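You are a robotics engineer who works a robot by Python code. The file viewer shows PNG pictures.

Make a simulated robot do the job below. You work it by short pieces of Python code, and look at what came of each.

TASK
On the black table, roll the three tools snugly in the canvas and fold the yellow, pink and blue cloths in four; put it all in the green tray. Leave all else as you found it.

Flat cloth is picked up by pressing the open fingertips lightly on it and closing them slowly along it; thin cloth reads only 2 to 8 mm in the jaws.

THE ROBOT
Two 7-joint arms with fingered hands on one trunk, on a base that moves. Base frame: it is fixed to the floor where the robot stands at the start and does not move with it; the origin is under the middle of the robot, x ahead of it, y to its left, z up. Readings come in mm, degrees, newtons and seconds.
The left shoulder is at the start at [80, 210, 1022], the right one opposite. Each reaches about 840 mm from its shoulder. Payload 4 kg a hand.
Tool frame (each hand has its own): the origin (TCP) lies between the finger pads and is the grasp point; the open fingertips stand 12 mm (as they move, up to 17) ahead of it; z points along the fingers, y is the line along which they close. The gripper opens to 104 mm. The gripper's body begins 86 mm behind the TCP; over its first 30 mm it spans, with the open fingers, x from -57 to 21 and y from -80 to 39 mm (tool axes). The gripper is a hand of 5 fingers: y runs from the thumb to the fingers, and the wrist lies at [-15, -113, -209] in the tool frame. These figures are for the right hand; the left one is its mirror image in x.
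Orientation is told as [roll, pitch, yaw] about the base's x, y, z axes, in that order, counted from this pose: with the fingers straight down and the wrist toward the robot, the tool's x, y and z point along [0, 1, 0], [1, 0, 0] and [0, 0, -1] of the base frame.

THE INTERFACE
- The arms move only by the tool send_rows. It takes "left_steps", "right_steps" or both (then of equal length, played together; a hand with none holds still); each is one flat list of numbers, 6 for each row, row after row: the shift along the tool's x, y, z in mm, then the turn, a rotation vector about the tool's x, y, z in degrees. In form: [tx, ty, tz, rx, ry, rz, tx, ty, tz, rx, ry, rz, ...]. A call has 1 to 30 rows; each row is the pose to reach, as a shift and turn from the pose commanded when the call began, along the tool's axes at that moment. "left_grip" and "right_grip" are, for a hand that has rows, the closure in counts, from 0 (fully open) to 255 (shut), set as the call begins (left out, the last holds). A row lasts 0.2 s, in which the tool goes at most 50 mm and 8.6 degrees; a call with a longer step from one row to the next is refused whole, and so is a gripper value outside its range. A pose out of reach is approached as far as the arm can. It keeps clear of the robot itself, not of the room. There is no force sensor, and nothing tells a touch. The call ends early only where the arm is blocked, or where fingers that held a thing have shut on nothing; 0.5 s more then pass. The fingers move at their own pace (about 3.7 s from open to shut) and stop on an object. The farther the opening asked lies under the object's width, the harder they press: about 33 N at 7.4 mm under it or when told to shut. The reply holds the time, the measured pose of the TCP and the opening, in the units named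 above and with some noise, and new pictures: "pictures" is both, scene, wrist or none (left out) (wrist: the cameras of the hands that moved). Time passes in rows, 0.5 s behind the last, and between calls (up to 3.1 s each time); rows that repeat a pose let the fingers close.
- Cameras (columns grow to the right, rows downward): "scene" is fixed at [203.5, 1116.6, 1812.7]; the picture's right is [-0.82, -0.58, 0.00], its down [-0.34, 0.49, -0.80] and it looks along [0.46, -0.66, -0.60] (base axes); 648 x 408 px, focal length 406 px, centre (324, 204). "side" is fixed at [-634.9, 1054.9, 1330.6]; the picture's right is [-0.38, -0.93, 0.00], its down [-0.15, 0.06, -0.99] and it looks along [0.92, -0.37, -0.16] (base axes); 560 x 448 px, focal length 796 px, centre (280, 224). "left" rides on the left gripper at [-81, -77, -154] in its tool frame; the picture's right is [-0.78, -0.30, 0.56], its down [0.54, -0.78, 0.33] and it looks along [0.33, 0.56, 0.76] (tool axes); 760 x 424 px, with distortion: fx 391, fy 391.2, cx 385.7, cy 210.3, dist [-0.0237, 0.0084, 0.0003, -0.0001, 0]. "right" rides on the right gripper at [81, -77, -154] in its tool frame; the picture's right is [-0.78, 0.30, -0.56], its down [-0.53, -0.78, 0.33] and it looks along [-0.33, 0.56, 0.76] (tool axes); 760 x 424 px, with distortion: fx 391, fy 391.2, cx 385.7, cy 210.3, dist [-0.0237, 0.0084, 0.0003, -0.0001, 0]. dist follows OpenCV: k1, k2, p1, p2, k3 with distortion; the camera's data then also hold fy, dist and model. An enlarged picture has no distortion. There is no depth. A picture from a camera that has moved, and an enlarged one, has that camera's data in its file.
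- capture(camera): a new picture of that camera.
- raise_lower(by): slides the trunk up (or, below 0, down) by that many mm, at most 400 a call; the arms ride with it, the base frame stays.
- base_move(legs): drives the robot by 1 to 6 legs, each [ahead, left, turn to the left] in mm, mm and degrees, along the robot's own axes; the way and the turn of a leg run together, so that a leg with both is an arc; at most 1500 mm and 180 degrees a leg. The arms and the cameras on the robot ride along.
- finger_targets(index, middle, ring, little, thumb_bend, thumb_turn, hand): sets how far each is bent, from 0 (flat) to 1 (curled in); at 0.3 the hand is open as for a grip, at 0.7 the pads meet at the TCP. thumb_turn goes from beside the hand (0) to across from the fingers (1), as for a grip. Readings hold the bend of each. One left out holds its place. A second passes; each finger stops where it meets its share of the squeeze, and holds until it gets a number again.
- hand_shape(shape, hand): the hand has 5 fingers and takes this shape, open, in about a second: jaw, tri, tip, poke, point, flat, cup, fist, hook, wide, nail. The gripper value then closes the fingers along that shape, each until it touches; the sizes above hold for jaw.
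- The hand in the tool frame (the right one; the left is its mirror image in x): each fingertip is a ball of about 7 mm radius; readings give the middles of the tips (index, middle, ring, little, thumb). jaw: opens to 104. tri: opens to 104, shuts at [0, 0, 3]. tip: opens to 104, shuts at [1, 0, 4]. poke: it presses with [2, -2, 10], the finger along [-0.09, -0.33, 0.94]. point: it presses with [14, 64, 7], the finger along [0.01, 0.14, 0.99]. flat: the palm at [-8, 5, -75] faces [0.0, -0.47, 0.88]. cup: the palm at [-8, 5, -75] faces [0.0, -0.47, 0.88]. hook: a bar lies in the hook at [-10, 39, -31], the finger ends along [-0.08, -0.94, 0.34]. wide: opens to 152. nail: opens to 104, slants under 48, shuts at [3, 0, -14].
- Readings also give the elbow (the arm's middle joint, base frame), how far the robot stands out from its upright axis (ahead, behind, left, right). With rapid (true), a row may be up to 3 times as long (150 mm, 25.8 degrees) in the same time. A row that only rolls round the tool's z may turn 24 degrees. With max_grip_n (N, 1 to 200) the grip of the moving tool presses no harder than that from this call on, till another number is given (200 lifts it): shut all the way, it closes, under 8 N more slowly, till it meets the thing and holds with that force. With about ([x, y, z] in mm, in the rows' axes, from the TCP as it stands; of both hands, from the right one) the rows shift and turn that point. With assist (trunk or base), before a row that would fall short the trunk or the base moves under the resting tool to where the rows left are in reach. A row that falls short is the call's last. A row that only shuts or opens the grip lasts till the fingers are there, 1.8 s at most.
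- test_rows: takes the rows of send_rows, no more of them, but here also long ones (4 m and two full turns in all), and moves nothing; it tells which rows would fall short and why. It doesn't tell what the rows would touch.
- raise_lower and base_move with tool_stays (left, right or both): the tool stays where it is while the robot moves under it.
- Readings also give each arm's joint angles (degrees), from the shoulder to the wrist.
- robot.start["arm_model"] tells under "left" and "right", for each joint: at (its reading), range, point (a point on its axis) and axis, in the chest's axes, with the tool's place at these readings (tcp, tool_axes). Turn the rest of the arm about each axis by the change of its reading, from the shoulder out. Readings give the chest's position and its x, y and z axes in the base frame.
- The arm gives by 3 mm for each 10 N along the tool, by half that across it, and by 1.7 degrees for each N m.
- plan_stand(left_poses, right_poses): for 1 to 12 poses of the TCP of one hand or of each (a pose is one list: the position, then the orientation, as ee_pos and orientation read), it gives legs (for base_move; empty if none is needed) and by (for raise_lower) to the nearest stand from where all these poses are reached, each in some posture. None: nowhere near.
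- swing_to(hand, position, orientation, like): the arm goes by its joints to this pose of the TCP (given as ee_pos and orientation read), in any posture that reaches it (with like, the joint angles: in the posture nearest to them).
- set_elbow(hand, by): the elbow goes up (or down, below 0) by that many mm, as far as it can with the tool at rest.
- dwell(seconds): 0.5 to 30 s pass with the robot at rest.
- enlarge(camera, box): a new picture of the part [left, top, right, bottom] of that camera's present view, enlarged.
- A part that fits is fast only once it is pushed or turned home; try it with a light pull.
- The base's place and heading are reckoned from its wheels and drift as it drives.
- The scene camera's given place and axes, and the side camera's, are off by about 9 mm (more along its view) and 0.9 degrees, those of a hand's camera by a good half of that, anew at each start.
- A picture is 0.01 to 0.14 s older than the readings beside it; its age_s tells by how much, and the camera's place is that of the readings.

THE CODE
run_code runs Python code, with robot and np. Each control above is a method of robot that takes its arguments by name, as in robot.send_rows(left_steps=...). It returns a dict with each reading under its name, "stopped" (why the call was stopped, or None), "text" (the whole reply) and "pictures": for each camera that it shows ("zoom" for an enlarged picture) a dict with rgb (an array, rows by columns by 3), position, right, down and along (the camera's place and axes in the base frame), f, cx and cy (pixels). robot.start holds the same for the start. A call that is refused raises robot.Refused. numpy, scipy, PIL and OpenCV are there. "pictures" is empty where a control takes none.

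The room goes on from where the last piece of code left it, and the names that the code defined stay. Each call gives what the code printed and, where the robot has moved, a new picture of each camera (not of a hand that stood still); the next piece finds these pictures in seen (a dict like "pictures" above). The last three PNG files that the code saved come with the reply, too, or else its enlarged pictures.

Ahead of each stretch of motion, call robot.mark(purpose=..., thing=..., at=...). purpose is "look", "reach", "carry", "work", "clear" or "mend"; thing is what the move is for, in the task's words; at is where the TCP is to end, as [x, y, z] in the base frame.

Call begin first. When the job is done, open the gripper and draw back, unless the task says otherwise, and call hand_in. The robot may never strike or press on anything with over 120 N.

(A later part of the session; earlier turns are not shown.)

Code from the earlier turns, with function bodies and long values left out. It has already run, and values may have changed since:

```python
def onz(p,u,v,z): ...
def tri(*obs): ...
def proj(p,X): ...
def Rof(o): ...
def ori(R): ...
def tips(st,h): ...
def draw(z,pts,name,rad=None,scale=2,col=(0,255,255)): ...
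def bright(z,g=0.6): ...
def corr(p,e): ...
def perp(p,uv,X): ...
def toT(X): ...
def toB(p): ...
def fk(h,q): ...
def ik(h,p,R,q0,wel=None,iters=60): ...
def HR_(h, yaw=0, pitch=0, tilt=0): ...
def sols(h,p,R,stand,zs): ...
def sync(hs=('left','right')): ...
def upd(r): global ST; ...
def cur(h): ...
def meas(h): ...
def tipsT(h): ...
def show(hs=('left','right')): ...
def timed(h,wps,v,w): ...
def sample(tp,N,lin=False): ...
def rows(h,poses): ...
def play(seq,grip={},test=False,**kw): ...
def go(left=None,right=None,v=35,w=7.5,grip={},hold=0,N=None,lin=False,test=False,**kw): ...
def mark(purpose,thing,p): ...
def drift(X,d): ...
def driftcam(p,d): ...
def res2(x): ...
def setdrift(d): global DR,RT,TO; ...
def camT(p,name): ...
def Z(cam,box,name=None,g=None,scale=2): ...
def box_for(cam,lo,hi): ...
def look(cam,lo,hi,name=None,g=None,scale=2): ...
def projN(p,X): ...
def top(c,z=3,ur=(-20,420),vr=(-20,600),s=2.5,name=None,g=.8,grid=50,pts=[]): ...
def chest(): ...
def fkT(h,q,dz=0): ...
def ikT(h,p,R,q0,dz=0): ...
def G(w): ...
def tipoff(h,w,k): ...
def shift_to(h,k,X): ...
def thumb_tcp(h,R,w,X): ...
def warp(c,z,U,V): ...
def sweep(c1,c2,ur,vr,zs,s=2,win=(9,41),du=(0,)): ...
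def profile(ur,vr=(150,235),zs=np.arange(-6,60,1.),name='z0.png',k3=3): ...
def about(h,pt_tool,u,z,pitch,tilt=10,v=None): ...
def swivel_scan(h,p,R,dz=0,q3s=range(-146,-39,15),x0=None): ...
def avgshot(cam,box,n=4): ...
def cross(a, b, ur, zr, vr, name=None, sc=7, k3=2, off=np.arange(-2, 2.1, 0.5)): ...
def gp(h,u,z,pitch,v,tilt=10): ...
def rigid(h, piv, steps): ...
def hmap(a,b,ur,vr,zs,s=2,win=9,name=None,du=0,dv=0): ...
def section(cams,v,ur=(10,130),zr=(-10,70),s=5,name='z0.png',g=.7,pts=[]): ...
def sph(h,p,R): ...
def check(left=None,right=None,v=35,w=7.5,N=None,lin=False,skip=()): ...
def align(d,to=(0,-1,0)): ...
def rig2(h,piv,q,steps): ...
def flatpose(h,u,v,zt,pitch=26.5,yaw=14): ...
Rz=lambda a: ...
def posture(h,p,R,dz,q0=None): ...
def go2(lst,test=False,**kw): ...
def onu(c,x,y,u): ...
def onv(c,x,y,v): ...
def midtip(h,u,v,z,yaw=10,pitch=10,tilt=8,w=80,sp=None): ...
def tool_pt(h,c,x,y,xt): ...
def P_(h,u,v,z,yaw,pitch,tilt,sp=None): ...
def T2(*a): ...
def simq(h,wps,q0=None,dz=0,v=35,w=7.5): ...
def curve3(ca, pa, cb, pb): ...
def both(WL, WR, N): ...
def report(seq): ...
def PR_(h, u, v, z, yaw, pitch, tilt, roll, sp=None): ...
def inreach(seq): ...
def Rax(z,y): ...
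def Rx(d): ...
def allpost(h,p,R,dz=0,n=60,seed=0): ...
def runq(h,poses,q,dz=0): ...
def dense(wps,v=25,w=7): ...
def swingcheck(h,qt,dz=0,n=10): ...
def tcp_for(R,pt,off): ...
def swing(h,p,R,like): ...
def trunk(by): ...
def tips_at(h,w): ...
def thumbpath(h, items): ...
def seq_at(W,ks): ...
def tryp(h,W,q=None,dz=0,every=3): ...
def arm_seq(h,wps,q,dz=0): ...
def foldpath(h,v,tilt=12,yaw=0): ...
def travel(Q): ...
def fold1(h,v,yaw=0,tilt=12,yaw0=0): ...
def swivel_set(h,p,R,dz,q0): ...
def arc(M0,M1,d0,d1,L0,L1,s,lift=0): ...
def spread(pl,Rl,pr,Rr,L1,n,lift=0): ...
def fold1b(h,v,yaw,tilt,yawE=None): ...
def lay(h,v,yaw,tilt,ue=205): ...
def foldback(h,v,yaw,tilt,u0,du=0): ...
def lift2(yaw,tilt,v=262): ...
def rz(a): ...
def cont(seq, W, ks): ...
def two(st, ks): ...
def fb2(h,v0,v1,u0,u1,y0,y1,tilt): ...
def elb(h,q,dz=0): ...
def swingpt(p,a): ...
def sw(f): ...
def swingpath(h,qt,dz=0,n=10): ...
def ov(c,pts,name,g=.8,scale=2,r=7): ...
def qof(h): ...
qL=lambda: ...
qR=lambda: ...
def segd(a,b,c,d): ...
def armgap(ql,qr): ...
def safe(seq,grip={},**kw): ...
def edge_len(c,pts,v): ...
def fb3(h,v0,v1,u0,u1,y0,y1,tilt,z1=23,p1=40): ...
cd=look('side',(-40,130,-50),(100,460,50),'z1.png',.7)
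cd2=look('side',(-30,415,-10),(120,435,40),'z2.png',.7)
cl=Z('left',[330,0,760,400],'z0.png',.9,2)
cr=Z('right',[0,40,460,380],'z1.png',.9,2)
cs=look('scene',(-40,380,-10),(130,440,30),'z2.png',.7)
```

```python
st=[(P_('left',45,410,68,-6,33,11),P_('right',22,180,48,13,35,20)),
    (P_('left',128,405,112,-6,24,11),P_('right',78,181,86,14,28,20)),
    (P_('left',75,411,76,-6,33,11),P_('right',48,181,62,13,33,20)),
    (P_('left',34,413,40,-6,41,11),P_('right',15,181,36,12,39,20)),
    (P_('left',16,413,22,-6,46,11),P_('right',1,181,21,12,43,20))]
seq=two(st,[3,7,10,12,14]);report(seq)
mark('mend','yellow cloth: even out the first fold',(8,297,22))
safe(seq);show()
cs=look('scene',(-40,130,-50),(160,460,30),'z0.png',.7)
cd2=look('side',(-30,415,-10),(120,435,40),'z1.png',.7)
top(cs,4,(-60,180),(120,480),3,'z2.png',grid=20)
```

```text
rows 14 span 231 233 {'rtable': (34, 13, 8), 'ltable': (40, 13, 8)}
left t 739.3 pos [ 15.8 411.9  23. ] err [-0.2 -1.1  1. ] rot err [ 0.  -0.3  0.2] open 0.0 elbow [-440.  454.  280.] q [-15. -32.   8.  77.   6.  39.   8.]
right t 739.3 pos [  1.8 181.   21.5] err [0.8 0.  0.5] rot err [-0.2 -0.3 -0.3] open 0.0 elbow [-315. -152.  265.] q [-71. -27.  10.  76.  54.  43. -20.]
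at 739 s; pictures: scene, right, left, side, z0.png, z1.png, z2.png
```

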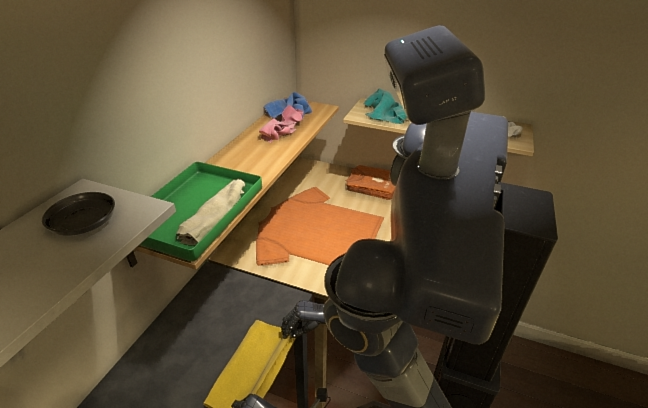

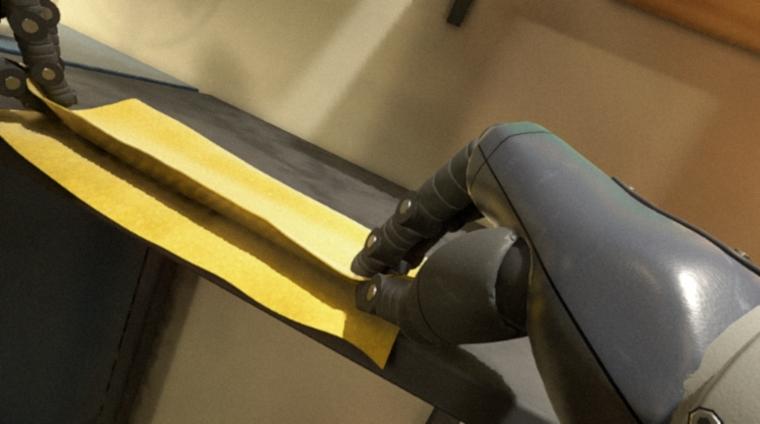

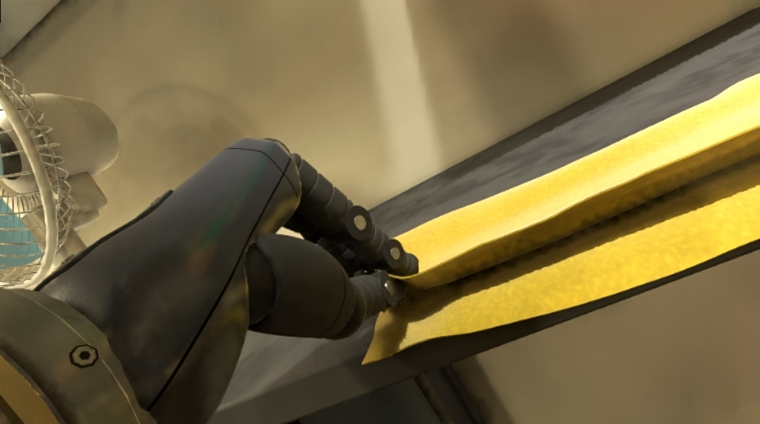

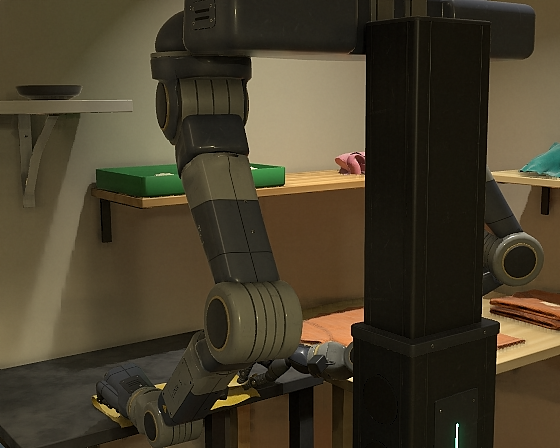

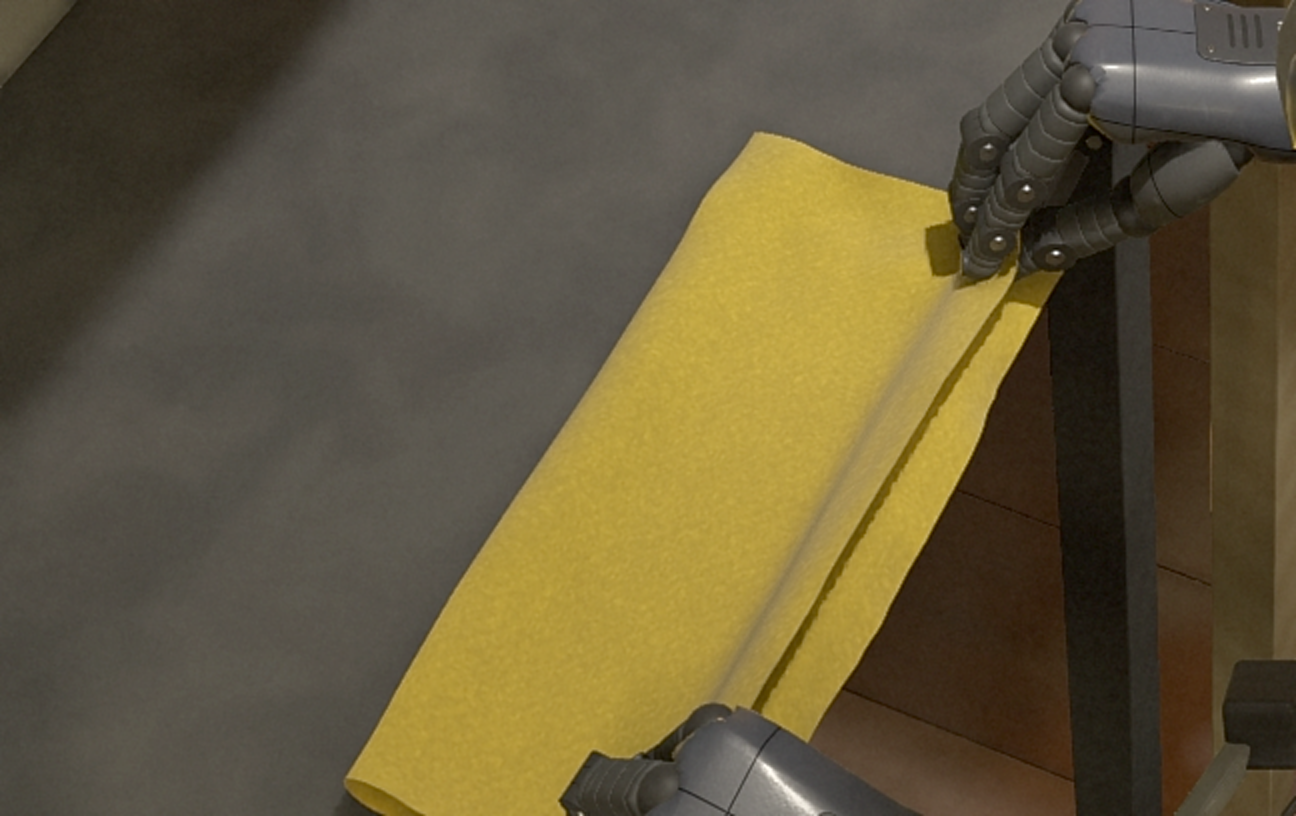

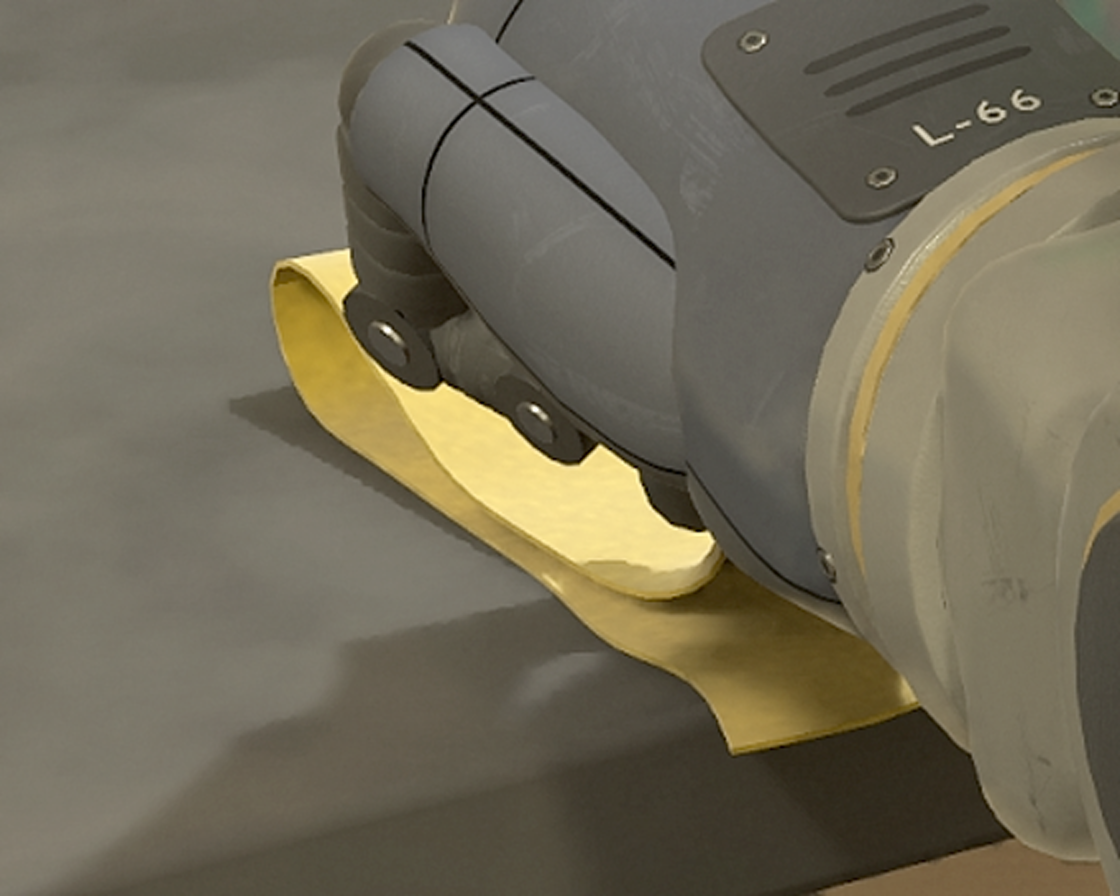

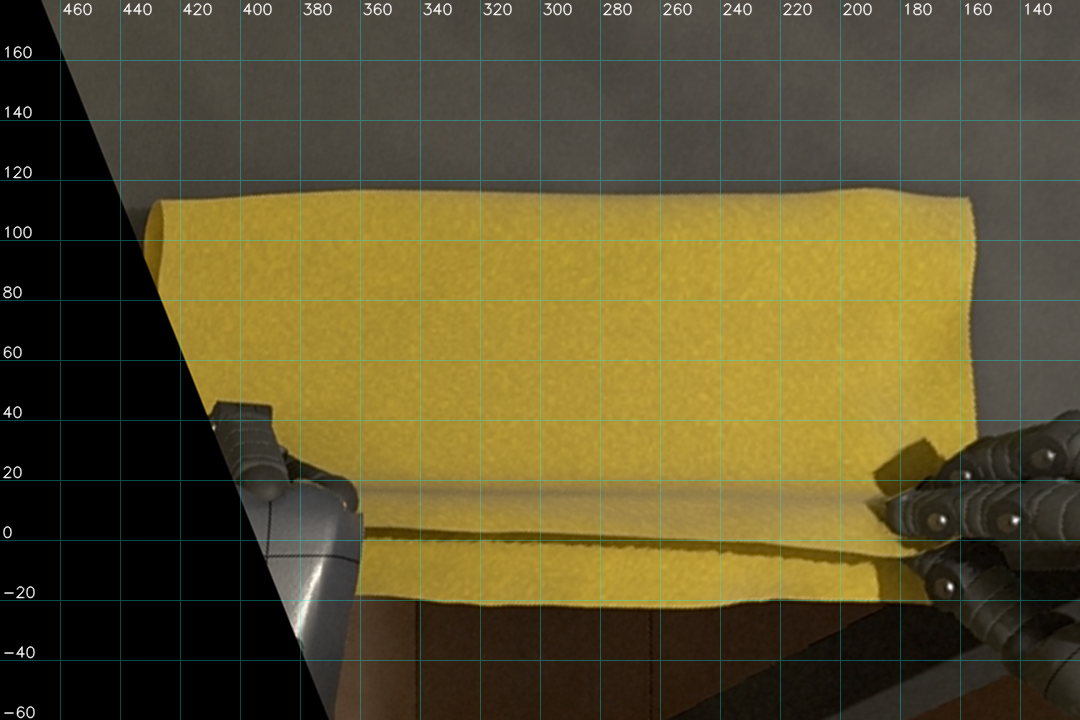

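```python
import linecache
keys=sorted([k for k in linecache.cache if k.startswith('code')],key=lambda k:int(k[4:]))
print(len(keys),keys[-1])
idx=[int(k[4:]) for k in keys if 'RS' in ''.join(linecache.cache[k][2]) or 'lift2' in ''.join(linecache.cache[k][2]) or 'fb2' in ''.join(linecache.cache[k][2])]
print(idx)
```

```text
434 code433
[328, 329, 330, 331, 333, 336, 339, 341, 342, 357, 397, 433]
at 739 s; pictures: none, as the robot has not moved
```

```python
RL=HR_('left',-6,46,11);RR=HR_('right',12,43,20)
seq=seq_at({'left':[(np.array([13,412,18.]),RL)],'right':[(np.array([-6,181,17.]),RR)]},[2])
mark('work','yellow cloth: lay the edge down',(4,297,17));safe(seq)
tl=cur('left')[0]+RL@tips_at('left',0)[2];tr=cur('right')[0]+RR@tips_at('right',0)[2];print(tl,tr)
WL=thumbpath('left',[(tl+[0,0,1],RL,11),(tl+[-14,0,1],RL,25),(tl+[-55,-4,2],RL,44)])
WR=thumbpath('right',[(tr+[0,0,0],RR,11),(tr+[-12,-1,0],RR,25),(tr+[-45,-10,2],RR,40)])
s=seq_at({'left':WL,'right':WR},[2,5,9]);report(s)
mark('clear','yellow cloth',WL[-1][0]);safe(s,{'left':G(46),'right':G(40)})
show()
cs=look('scene',(-40,140,-20),(40,230,30),'z0.png',.7)
cr=Z('right',(100,100,500,424),'z1.png',.9)
cs1=look('scene',(-40,130,-50),(160,460,30));top(cs1,4,(-60,180),(120,480),3,'z2.png',grid=20)
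```

```text
[  9.6 411.1  10.2] [-10.1 181.2   9.5]
rows 9 span 231 236 {'ltable': (39, 0, 8), 'rtable': (32, 0, 8)}
left t 743.2 pos [-26.6 409.7  35.4] err [ 0.2  0.1 -0.4] rot err [ 0.1 -0.2  0.2] open 47.6 elbow [-470.  454.  305.] q [-12. -40.   6.  81.   6.  42.   7.]
right t 743.2 pos [-36.5 174.6  32.9] err [0.2 0.5 0.3] rot err [-0.2  0.1 -0.1] open 40.8 elbow [-329. -170.  278.] q [-68. -32.   2.  81.  57.  47. -24.]
at 743 s; pictures: scene, right, left, side, z0.png, z1.png, z2.png
```

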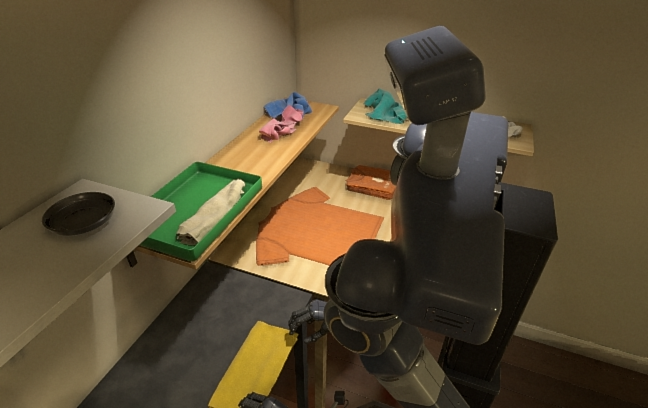

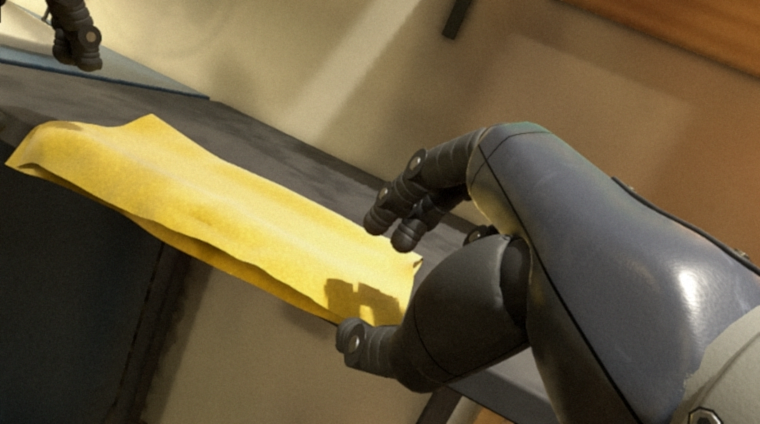

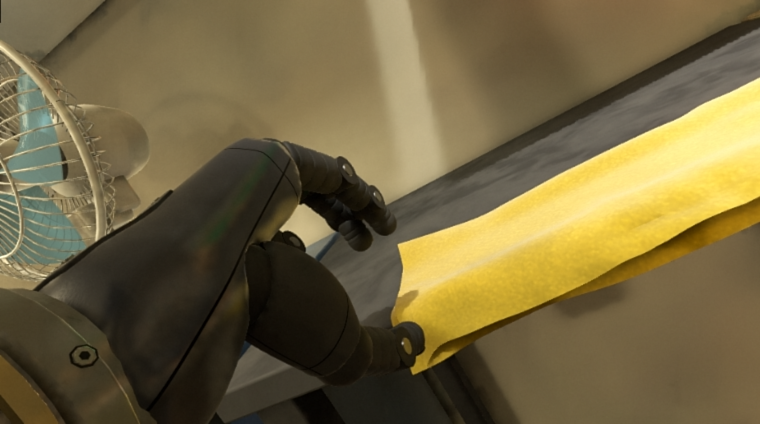

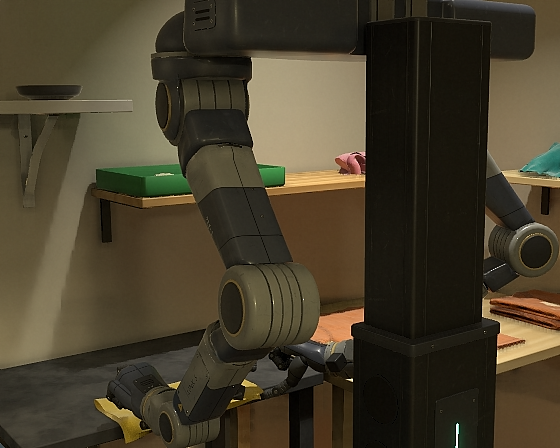

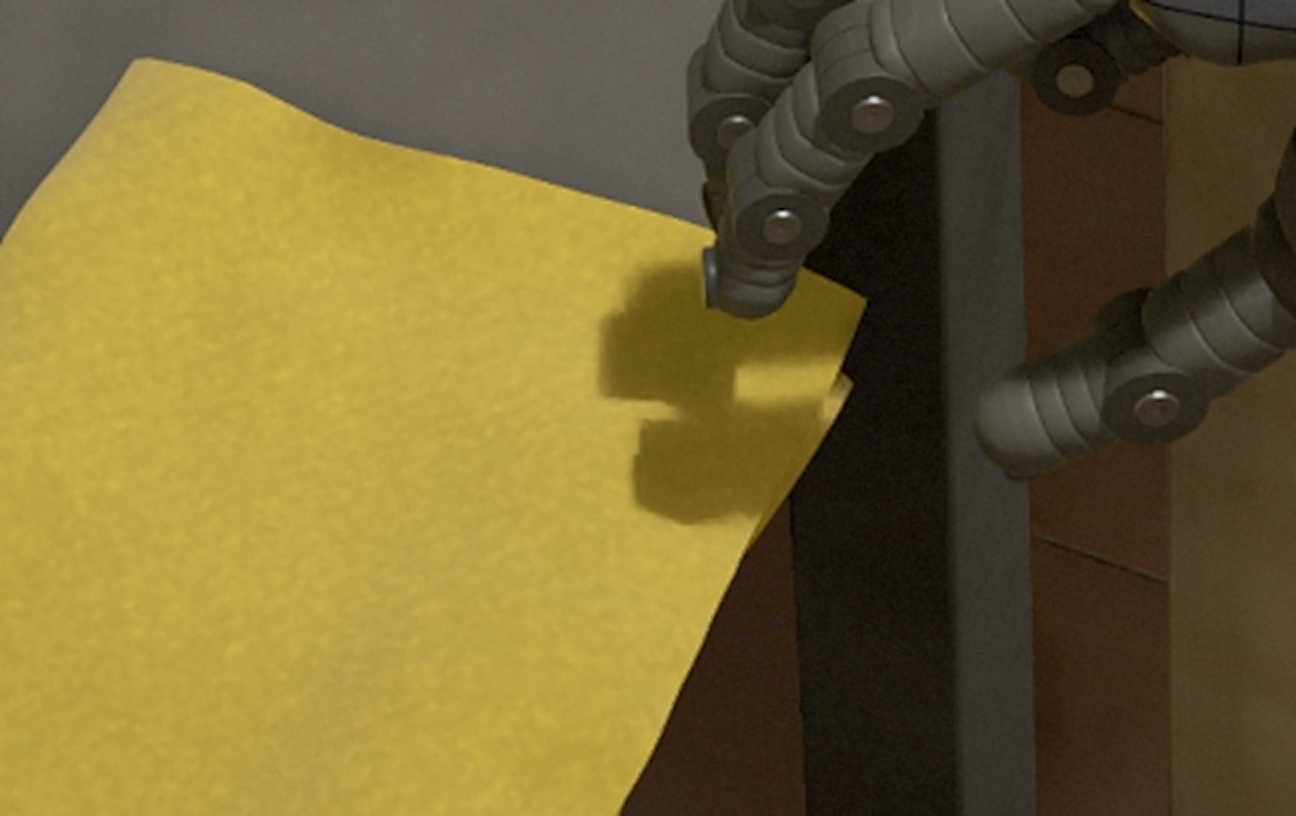

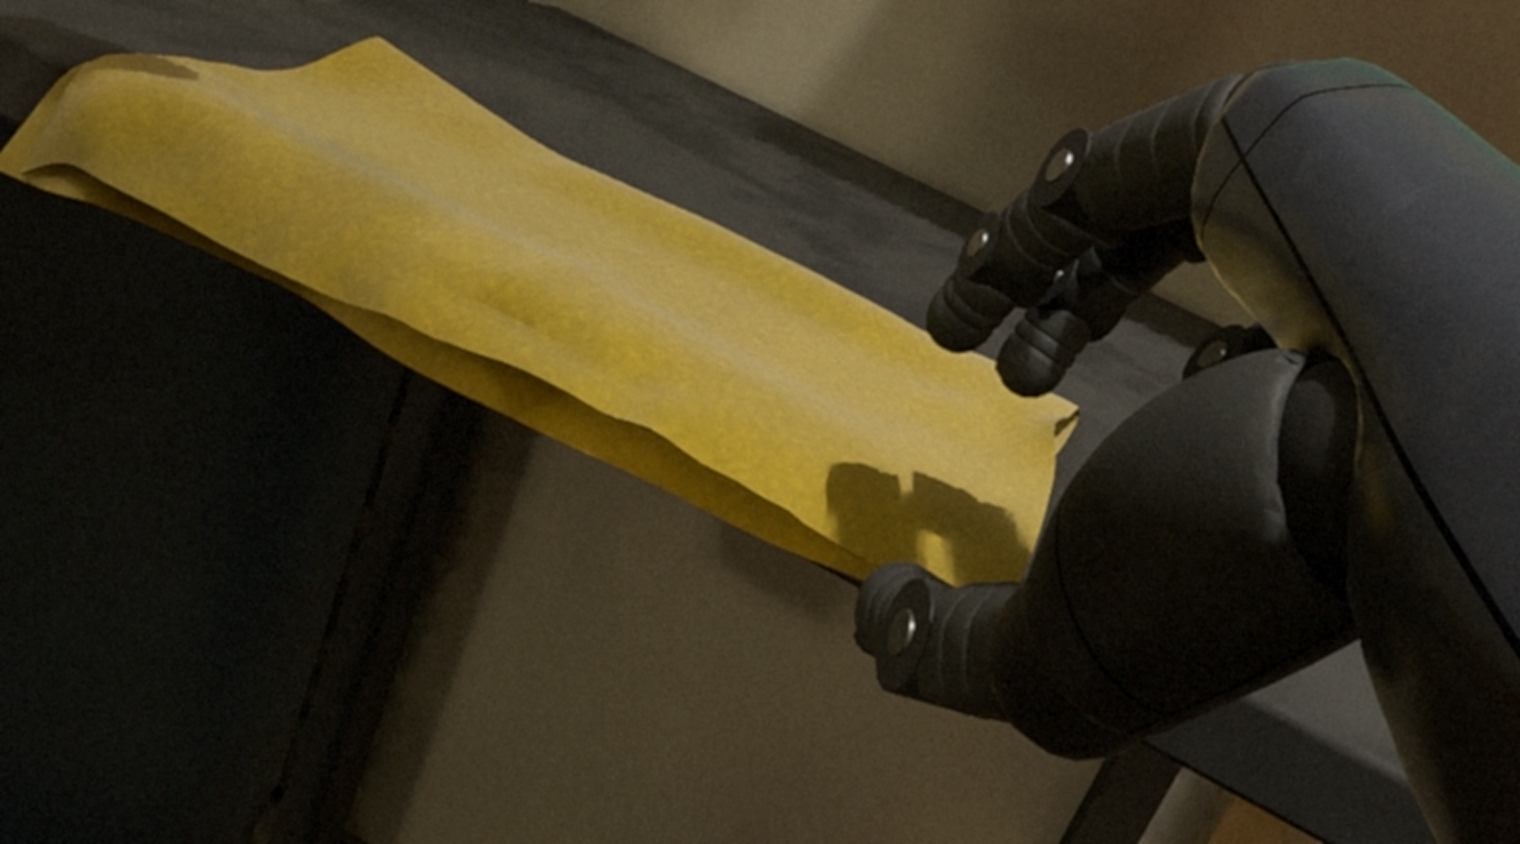

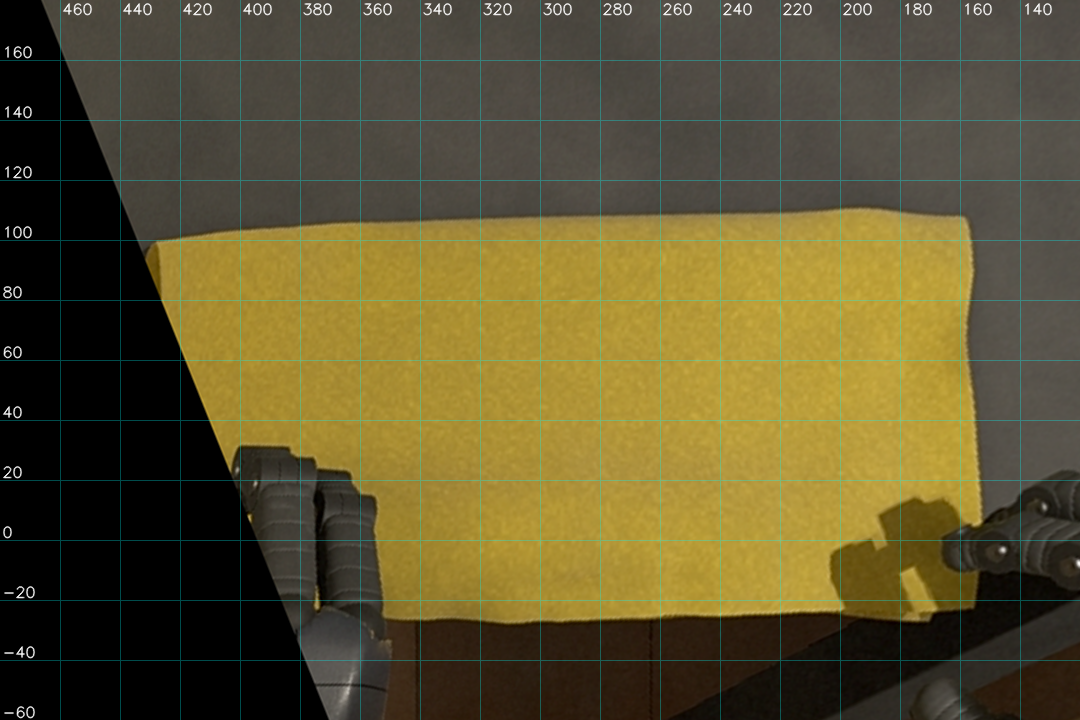

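```python
RS=HR_('left',-8,47,-18);w=56;tb=tips_at('left',w)[2]
pre=tcp_for(RS,(-58,182,-30),tb);print(pre)
WR=[P_('right',-30,110,100,8,34,22),P_('right',25,20,170,-15,24,32)]
WL=[P_('left',-55,335,34,-8,45,0),(pre,RS)]
seq=seq_at({'left':WL,'right':WR},[5,12]);report(seq)
pe=tcp_for(RS,(-11,182,-30),tb)
s2={'left':seq['left']+[((pre+pe)/2,RS),(pe,RS)],'right':seq['right']+[seq['right'][-1]]*2}
assert inreach(s2)
mark('reach','yellow cloth: both layers at the near right corner',pe)
play(seq,grip={'left':G(w)})
show();print(tipsT('left')[[0,1,4]])
cs=look('scene',(-40,140,-20),(40,230,30),'z0.png',.7)
cl=Z('left',(300,170,600,400),'z1.png',.8)
cd=look('side',(-40,140,-30),(40,230,30),'z2.png',.7)
```

```text
[-35.6 184.2  -1.7]
rows 12 span 235 245 {}
STOPPED stopped in row 12 (left hand): the arm was blocked (arm near the robot's body); the commanded pose is now the measured one
t: 747.1
left_ee_pos: [624.6, 604.7, 806.7]
left_orientation: [15.2, -46.7, 21.6]
left_opening: 55.6
left_shape: tri
left_bend: [0.48, 0.48, 0.95, 0.96, 0.49, 1.0]
left_fingertips: [[-8.3, 35.5, 4.5], [8.4, 35.1, 4.1], [25.3, -7.5, -56.0], [35.8, -8.8, -62.5], [0.2, -37.0, 4.0]]
left_joint angles: [37.0, -23.1, -82.1, 48.4, 60.1, 83.0, -60.2]
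left_elbow: [272.0, 664.0, 1048.0]
right_ee_pos: [720.9, 445.3, 961.5]
right_orientation: [30.9, -26.2, 2.4]
right_opening: 40.8
right_shape: tri
right_bend: [0.54, 0.54, 0.95, 0.96, 0.54, 1.0]
right_fingertips: [[9.2, 27.7, 4.3], [-8.9, 28.0, 4.4], [-24.
Traceback (most recent call last):
  File "code438", line 10, in <module>
    play(seq,grip={'left':G(w)})
    ~~~~^^^^^^^^^^^^^^^^^^^^^^^^
  File "code10", line 42, in play
    if r['stopped']: print(r['text'][:600]);sync(seq.keys());raise RuntimeError('stopped')
                                                             ^^^^^^^^^^^^^^^^^^^^^^^^^^^^^
RuntimeError: stopped
at 747 s; pictures: scene, right, left, side
```

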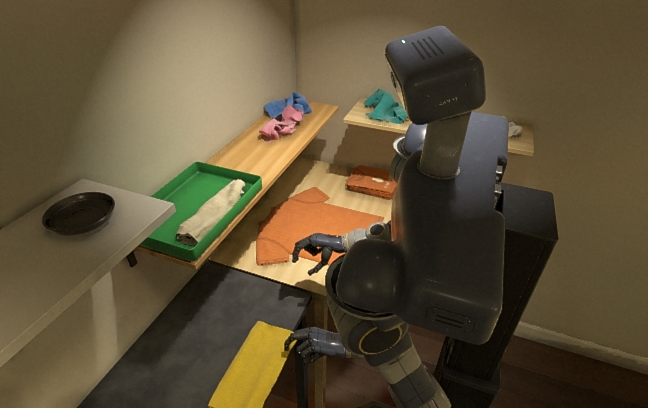

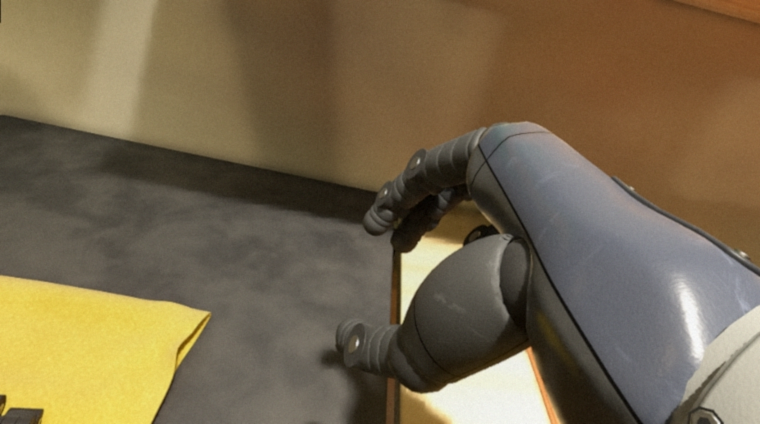

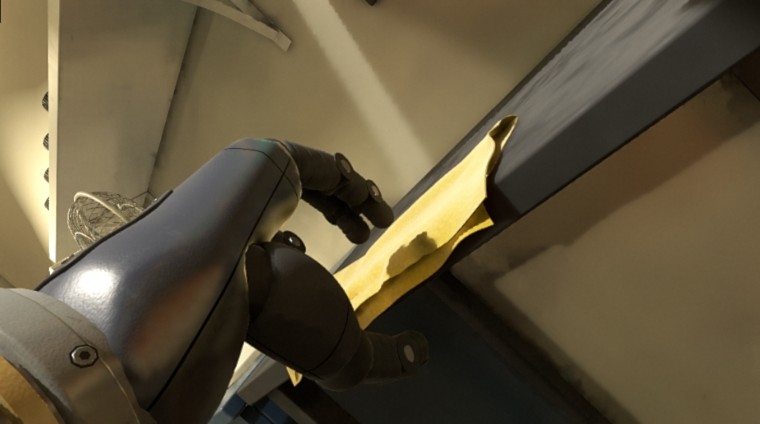

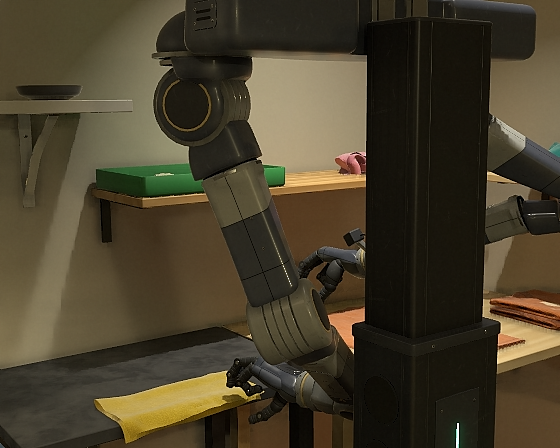

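```python
show();print(tipsT('left')[[0,1,4]])
cs=look('scene',(-40,140,-20),(40,230,30),'z0.png',.7)
cl=Z('left',(340,130,580,380),'z1.png',.8)
cd=look('side',(-40,140,-30),(40,230,30),'z2.png',.7)
for yaw,pit,tl_ in [(-8,47,-18),(0,47,-18),(4,45,-14),(8,45,-12),(0,42,-14)]:
    R_=HR_('left',yaw,pit,tl_)
    W=thumbpath('left',[((-42,192,-29),R_,56),((-11,182,-30),R_,56),((-11,182,-6),R_,56),((-13,182,1),R_,0)])
    s=seq_at({'left':W},[2,5,7,12]);m=runq('left',s['left'],qL());print(yaw,pit,tl_,inreach(s),m[:4],[elb('left',x).round() for x in m[4][1::4]])
```

```text
left t 747.1 pos [-45.1 215.    6.7] err [0. 0. 0.] rot err [0. 0. 0.] open 55.6 elbow [-374.  356.  248.] q [ 37. -23. -82.  48.  60.  83. -60.]
right t 747.1 pos [ 11.   37.4 161.5] err [0. 0. 0.] rot err [0. 0. 0.] open 40.8 elbow [-430. -196.  359.] q [-50. -53.  21. 119. 106.  14. -53.]
[[-15.4 212.3  28.1]
 [-21.3 227.6  31. ]
 [-67.7 213.1 -22.8]]
-8 47 -18 True (30, np.float64(0.0), 117, 12) [array([-352.,  307.,  254.]), array([-340.,  293.,  256.]), array([-351.,  299.,  256.])]
0 47 -18 True (34, np.float64(0.0), 125, 6) [array([-359.,  345.,  244.]), array([-351.,  331.,  245.]), array([-359.,  338.,  246.])]
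4 45 -14 True (37, np.float64(0.0), 137, 7) [array([-361.,  387.,  238.]), array([-354.,  372.,  237.]), array([-362.,  378.,  239.])]
8 45 -12 True (39, np.float64(0.0), 146, 13) [array([-367.,  406.,  239.]), array([-355.,  396.,  235.]), array([-367.,  399.,  239.])]
0 42 -14 True (38, np.float64(0.0), 130, 6) [array([-367.,  371.,  241.]), array([-359.,  354.,  242.]), array([-367.,  361.,  243.])]
at 747 s; pictures: scene, side, z0.png, z1.png, z2.png
```

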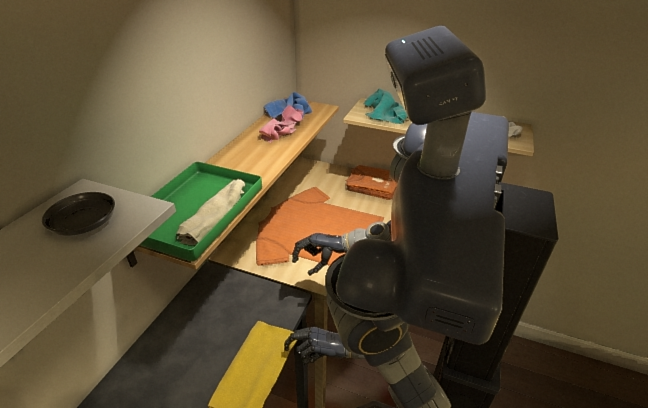

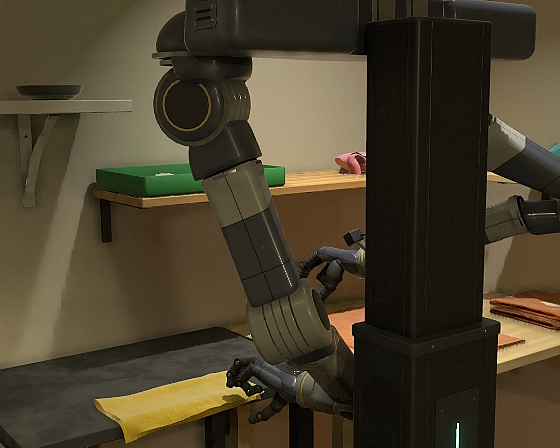

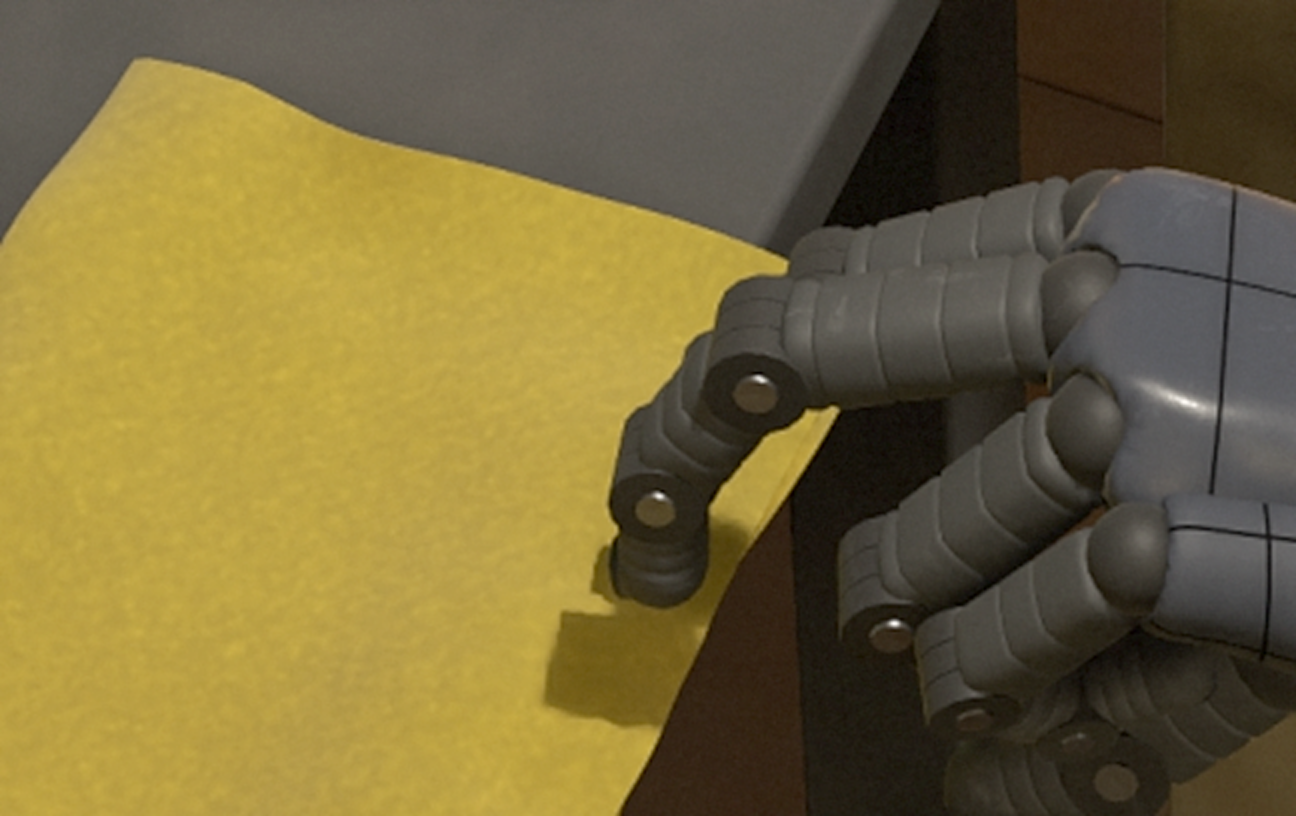

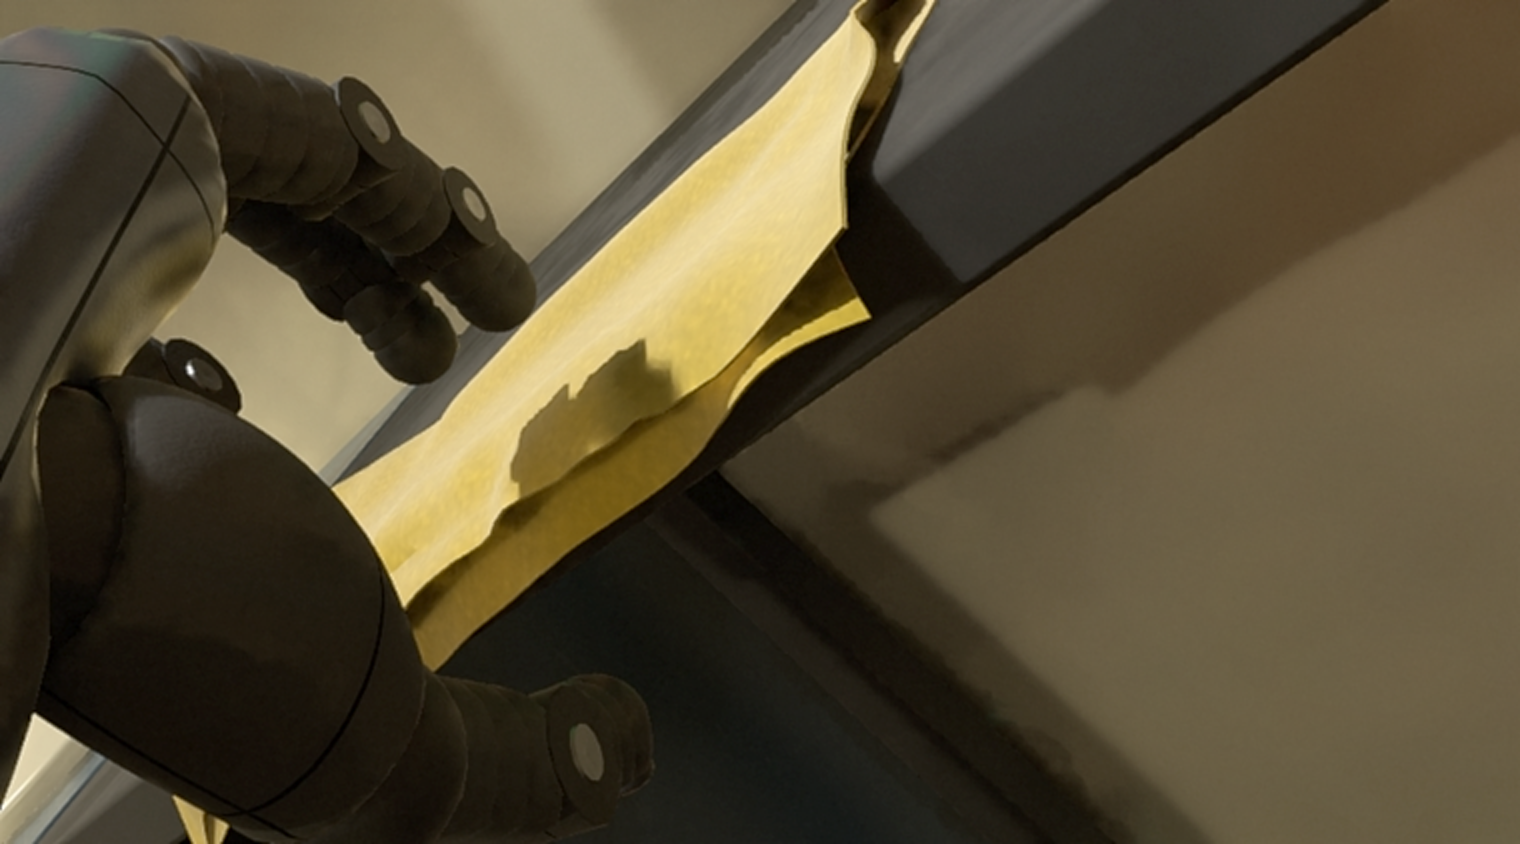

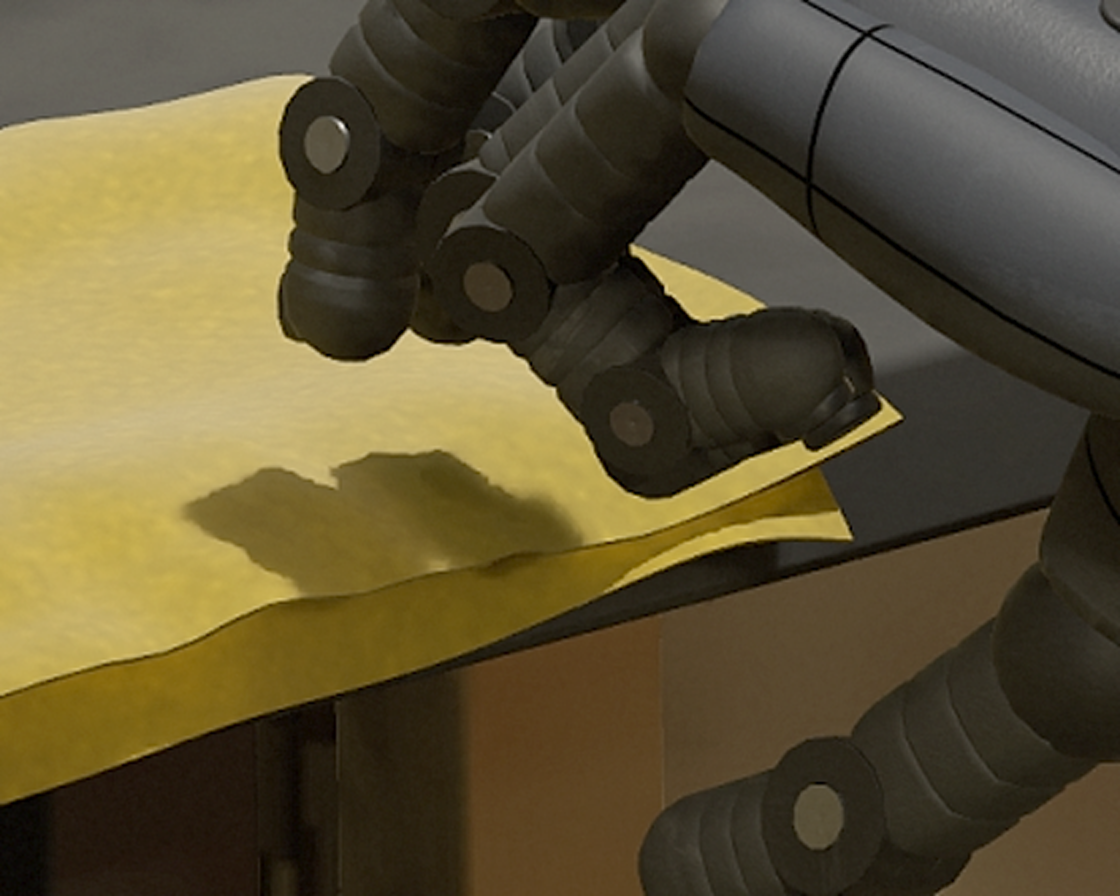

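```python
print('top corner',T2((cl,846,228),(cd,903,418),(cs,867,298)))
print('bot corner',T2((cl,871,318),(cd,853,541),(cs,853,385)))
print('bot hem',np.array(curve3(cl,[(830,332),(780,360),(745,392),(715,440),(670,485),(600,535)],cd,[(853,541),(790,538),(720,550),(660,572),(600,597),(520,635),(440,665),(300,702),(150,755),(0,803)])))
print('top hem',np.array(curve3(cl,[(810,272),(760,335),(700,388),(630,430)],cd,[(903,418),(820,462),(720,510),(620,542),(520,555),(400,580),(280,602),(160,655),(0,695)])))
print([ (np.array(proj(cl,p))*2).round() for p in [(-1,170,-1.5),(-1,170,-27.5),(-1,130,-1.5),(-1,130,-27.5)]])
```

```text
top corner (array([-22.6, 154.6,   2.1]), [0.6, 0.8, 0.8])
bot corner (array([-23.1, 161.9, -10.2]), [0.6, 1.0, 0.7])
bot hem [[-22.9 168.6  -8.5   0.5]
 [-29.7 173.2  -5.4   0.4]
 [-39.5 174.   -2.8   0. ]
 [-21.2 198.  -11.6   0. ]
 [-21.1 211.2 -13.4   0. ]
 [-21.8 229.8 -13.3   0. ]]
top hem [[-25.2 162.4   1.1   0. ]
 [-25.1 175.4  -1.6   0. ]
 [-26.8 188.3  -2.1   0. ]
 [-34.5 196.9   1.3   0. ]]
[array([825., 234.]), array([946., 350.]), array([1035.,   66.]), array([1172.,  200.])]
at 747 s; pictures: none, as the robot has not moved
```

```python
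RS=HR_('left',2,53,-14)
W=thumbpath('left',[((-48,194,-34),RS,56),((-26,184,-36),RS,56),((-10,181,-33),RS,56),((-10.5,181,-22),RS,56),((-12,181,-8),RS,56)])
s=seq_at({'left':W},[3,5,7,9,12]);check(left=W);print([np.round(W[2][0]+RS@t) for t in tips_at('left',56)])
mark('reach','yellow cloth: both layers at the near right corner',W[-1][0])
safe(s);show(['left']);print(tipsT('left')[[0,1,4]])
cs=look('scene',(-40,140,-20),(40,230,30),'z0.png',.7)
cl=Z('left',(330,200,540,390),'z1.png',.7)
cd=look('side',(-40,140,-30),(40,230,30),'z2.png',.7)
```

```text
rows 4 {'l table': (0, 2, 12)}
[array([ 35., 171.,  22.]), array([ 32., 189.,  24.]), array([-10., 181., -33.])]
left t 750.5 pos [  7.4 179.1  22.9] err [ 0.1 -0.5  0.4] rot err [-0.1  0.   0.2] open 55.6 elbow [-347.  361.  236.] q [ 45. -18. -91.  47.  53.  77. -56.]
[[ 33.6 171.3  47.4]
 [ 30.4 187.5  49.8]
 [-11.8 180.8  -9. ]]
at 751 s; pictures: scene, left, side, z0.png, z1.png, z2.png
```

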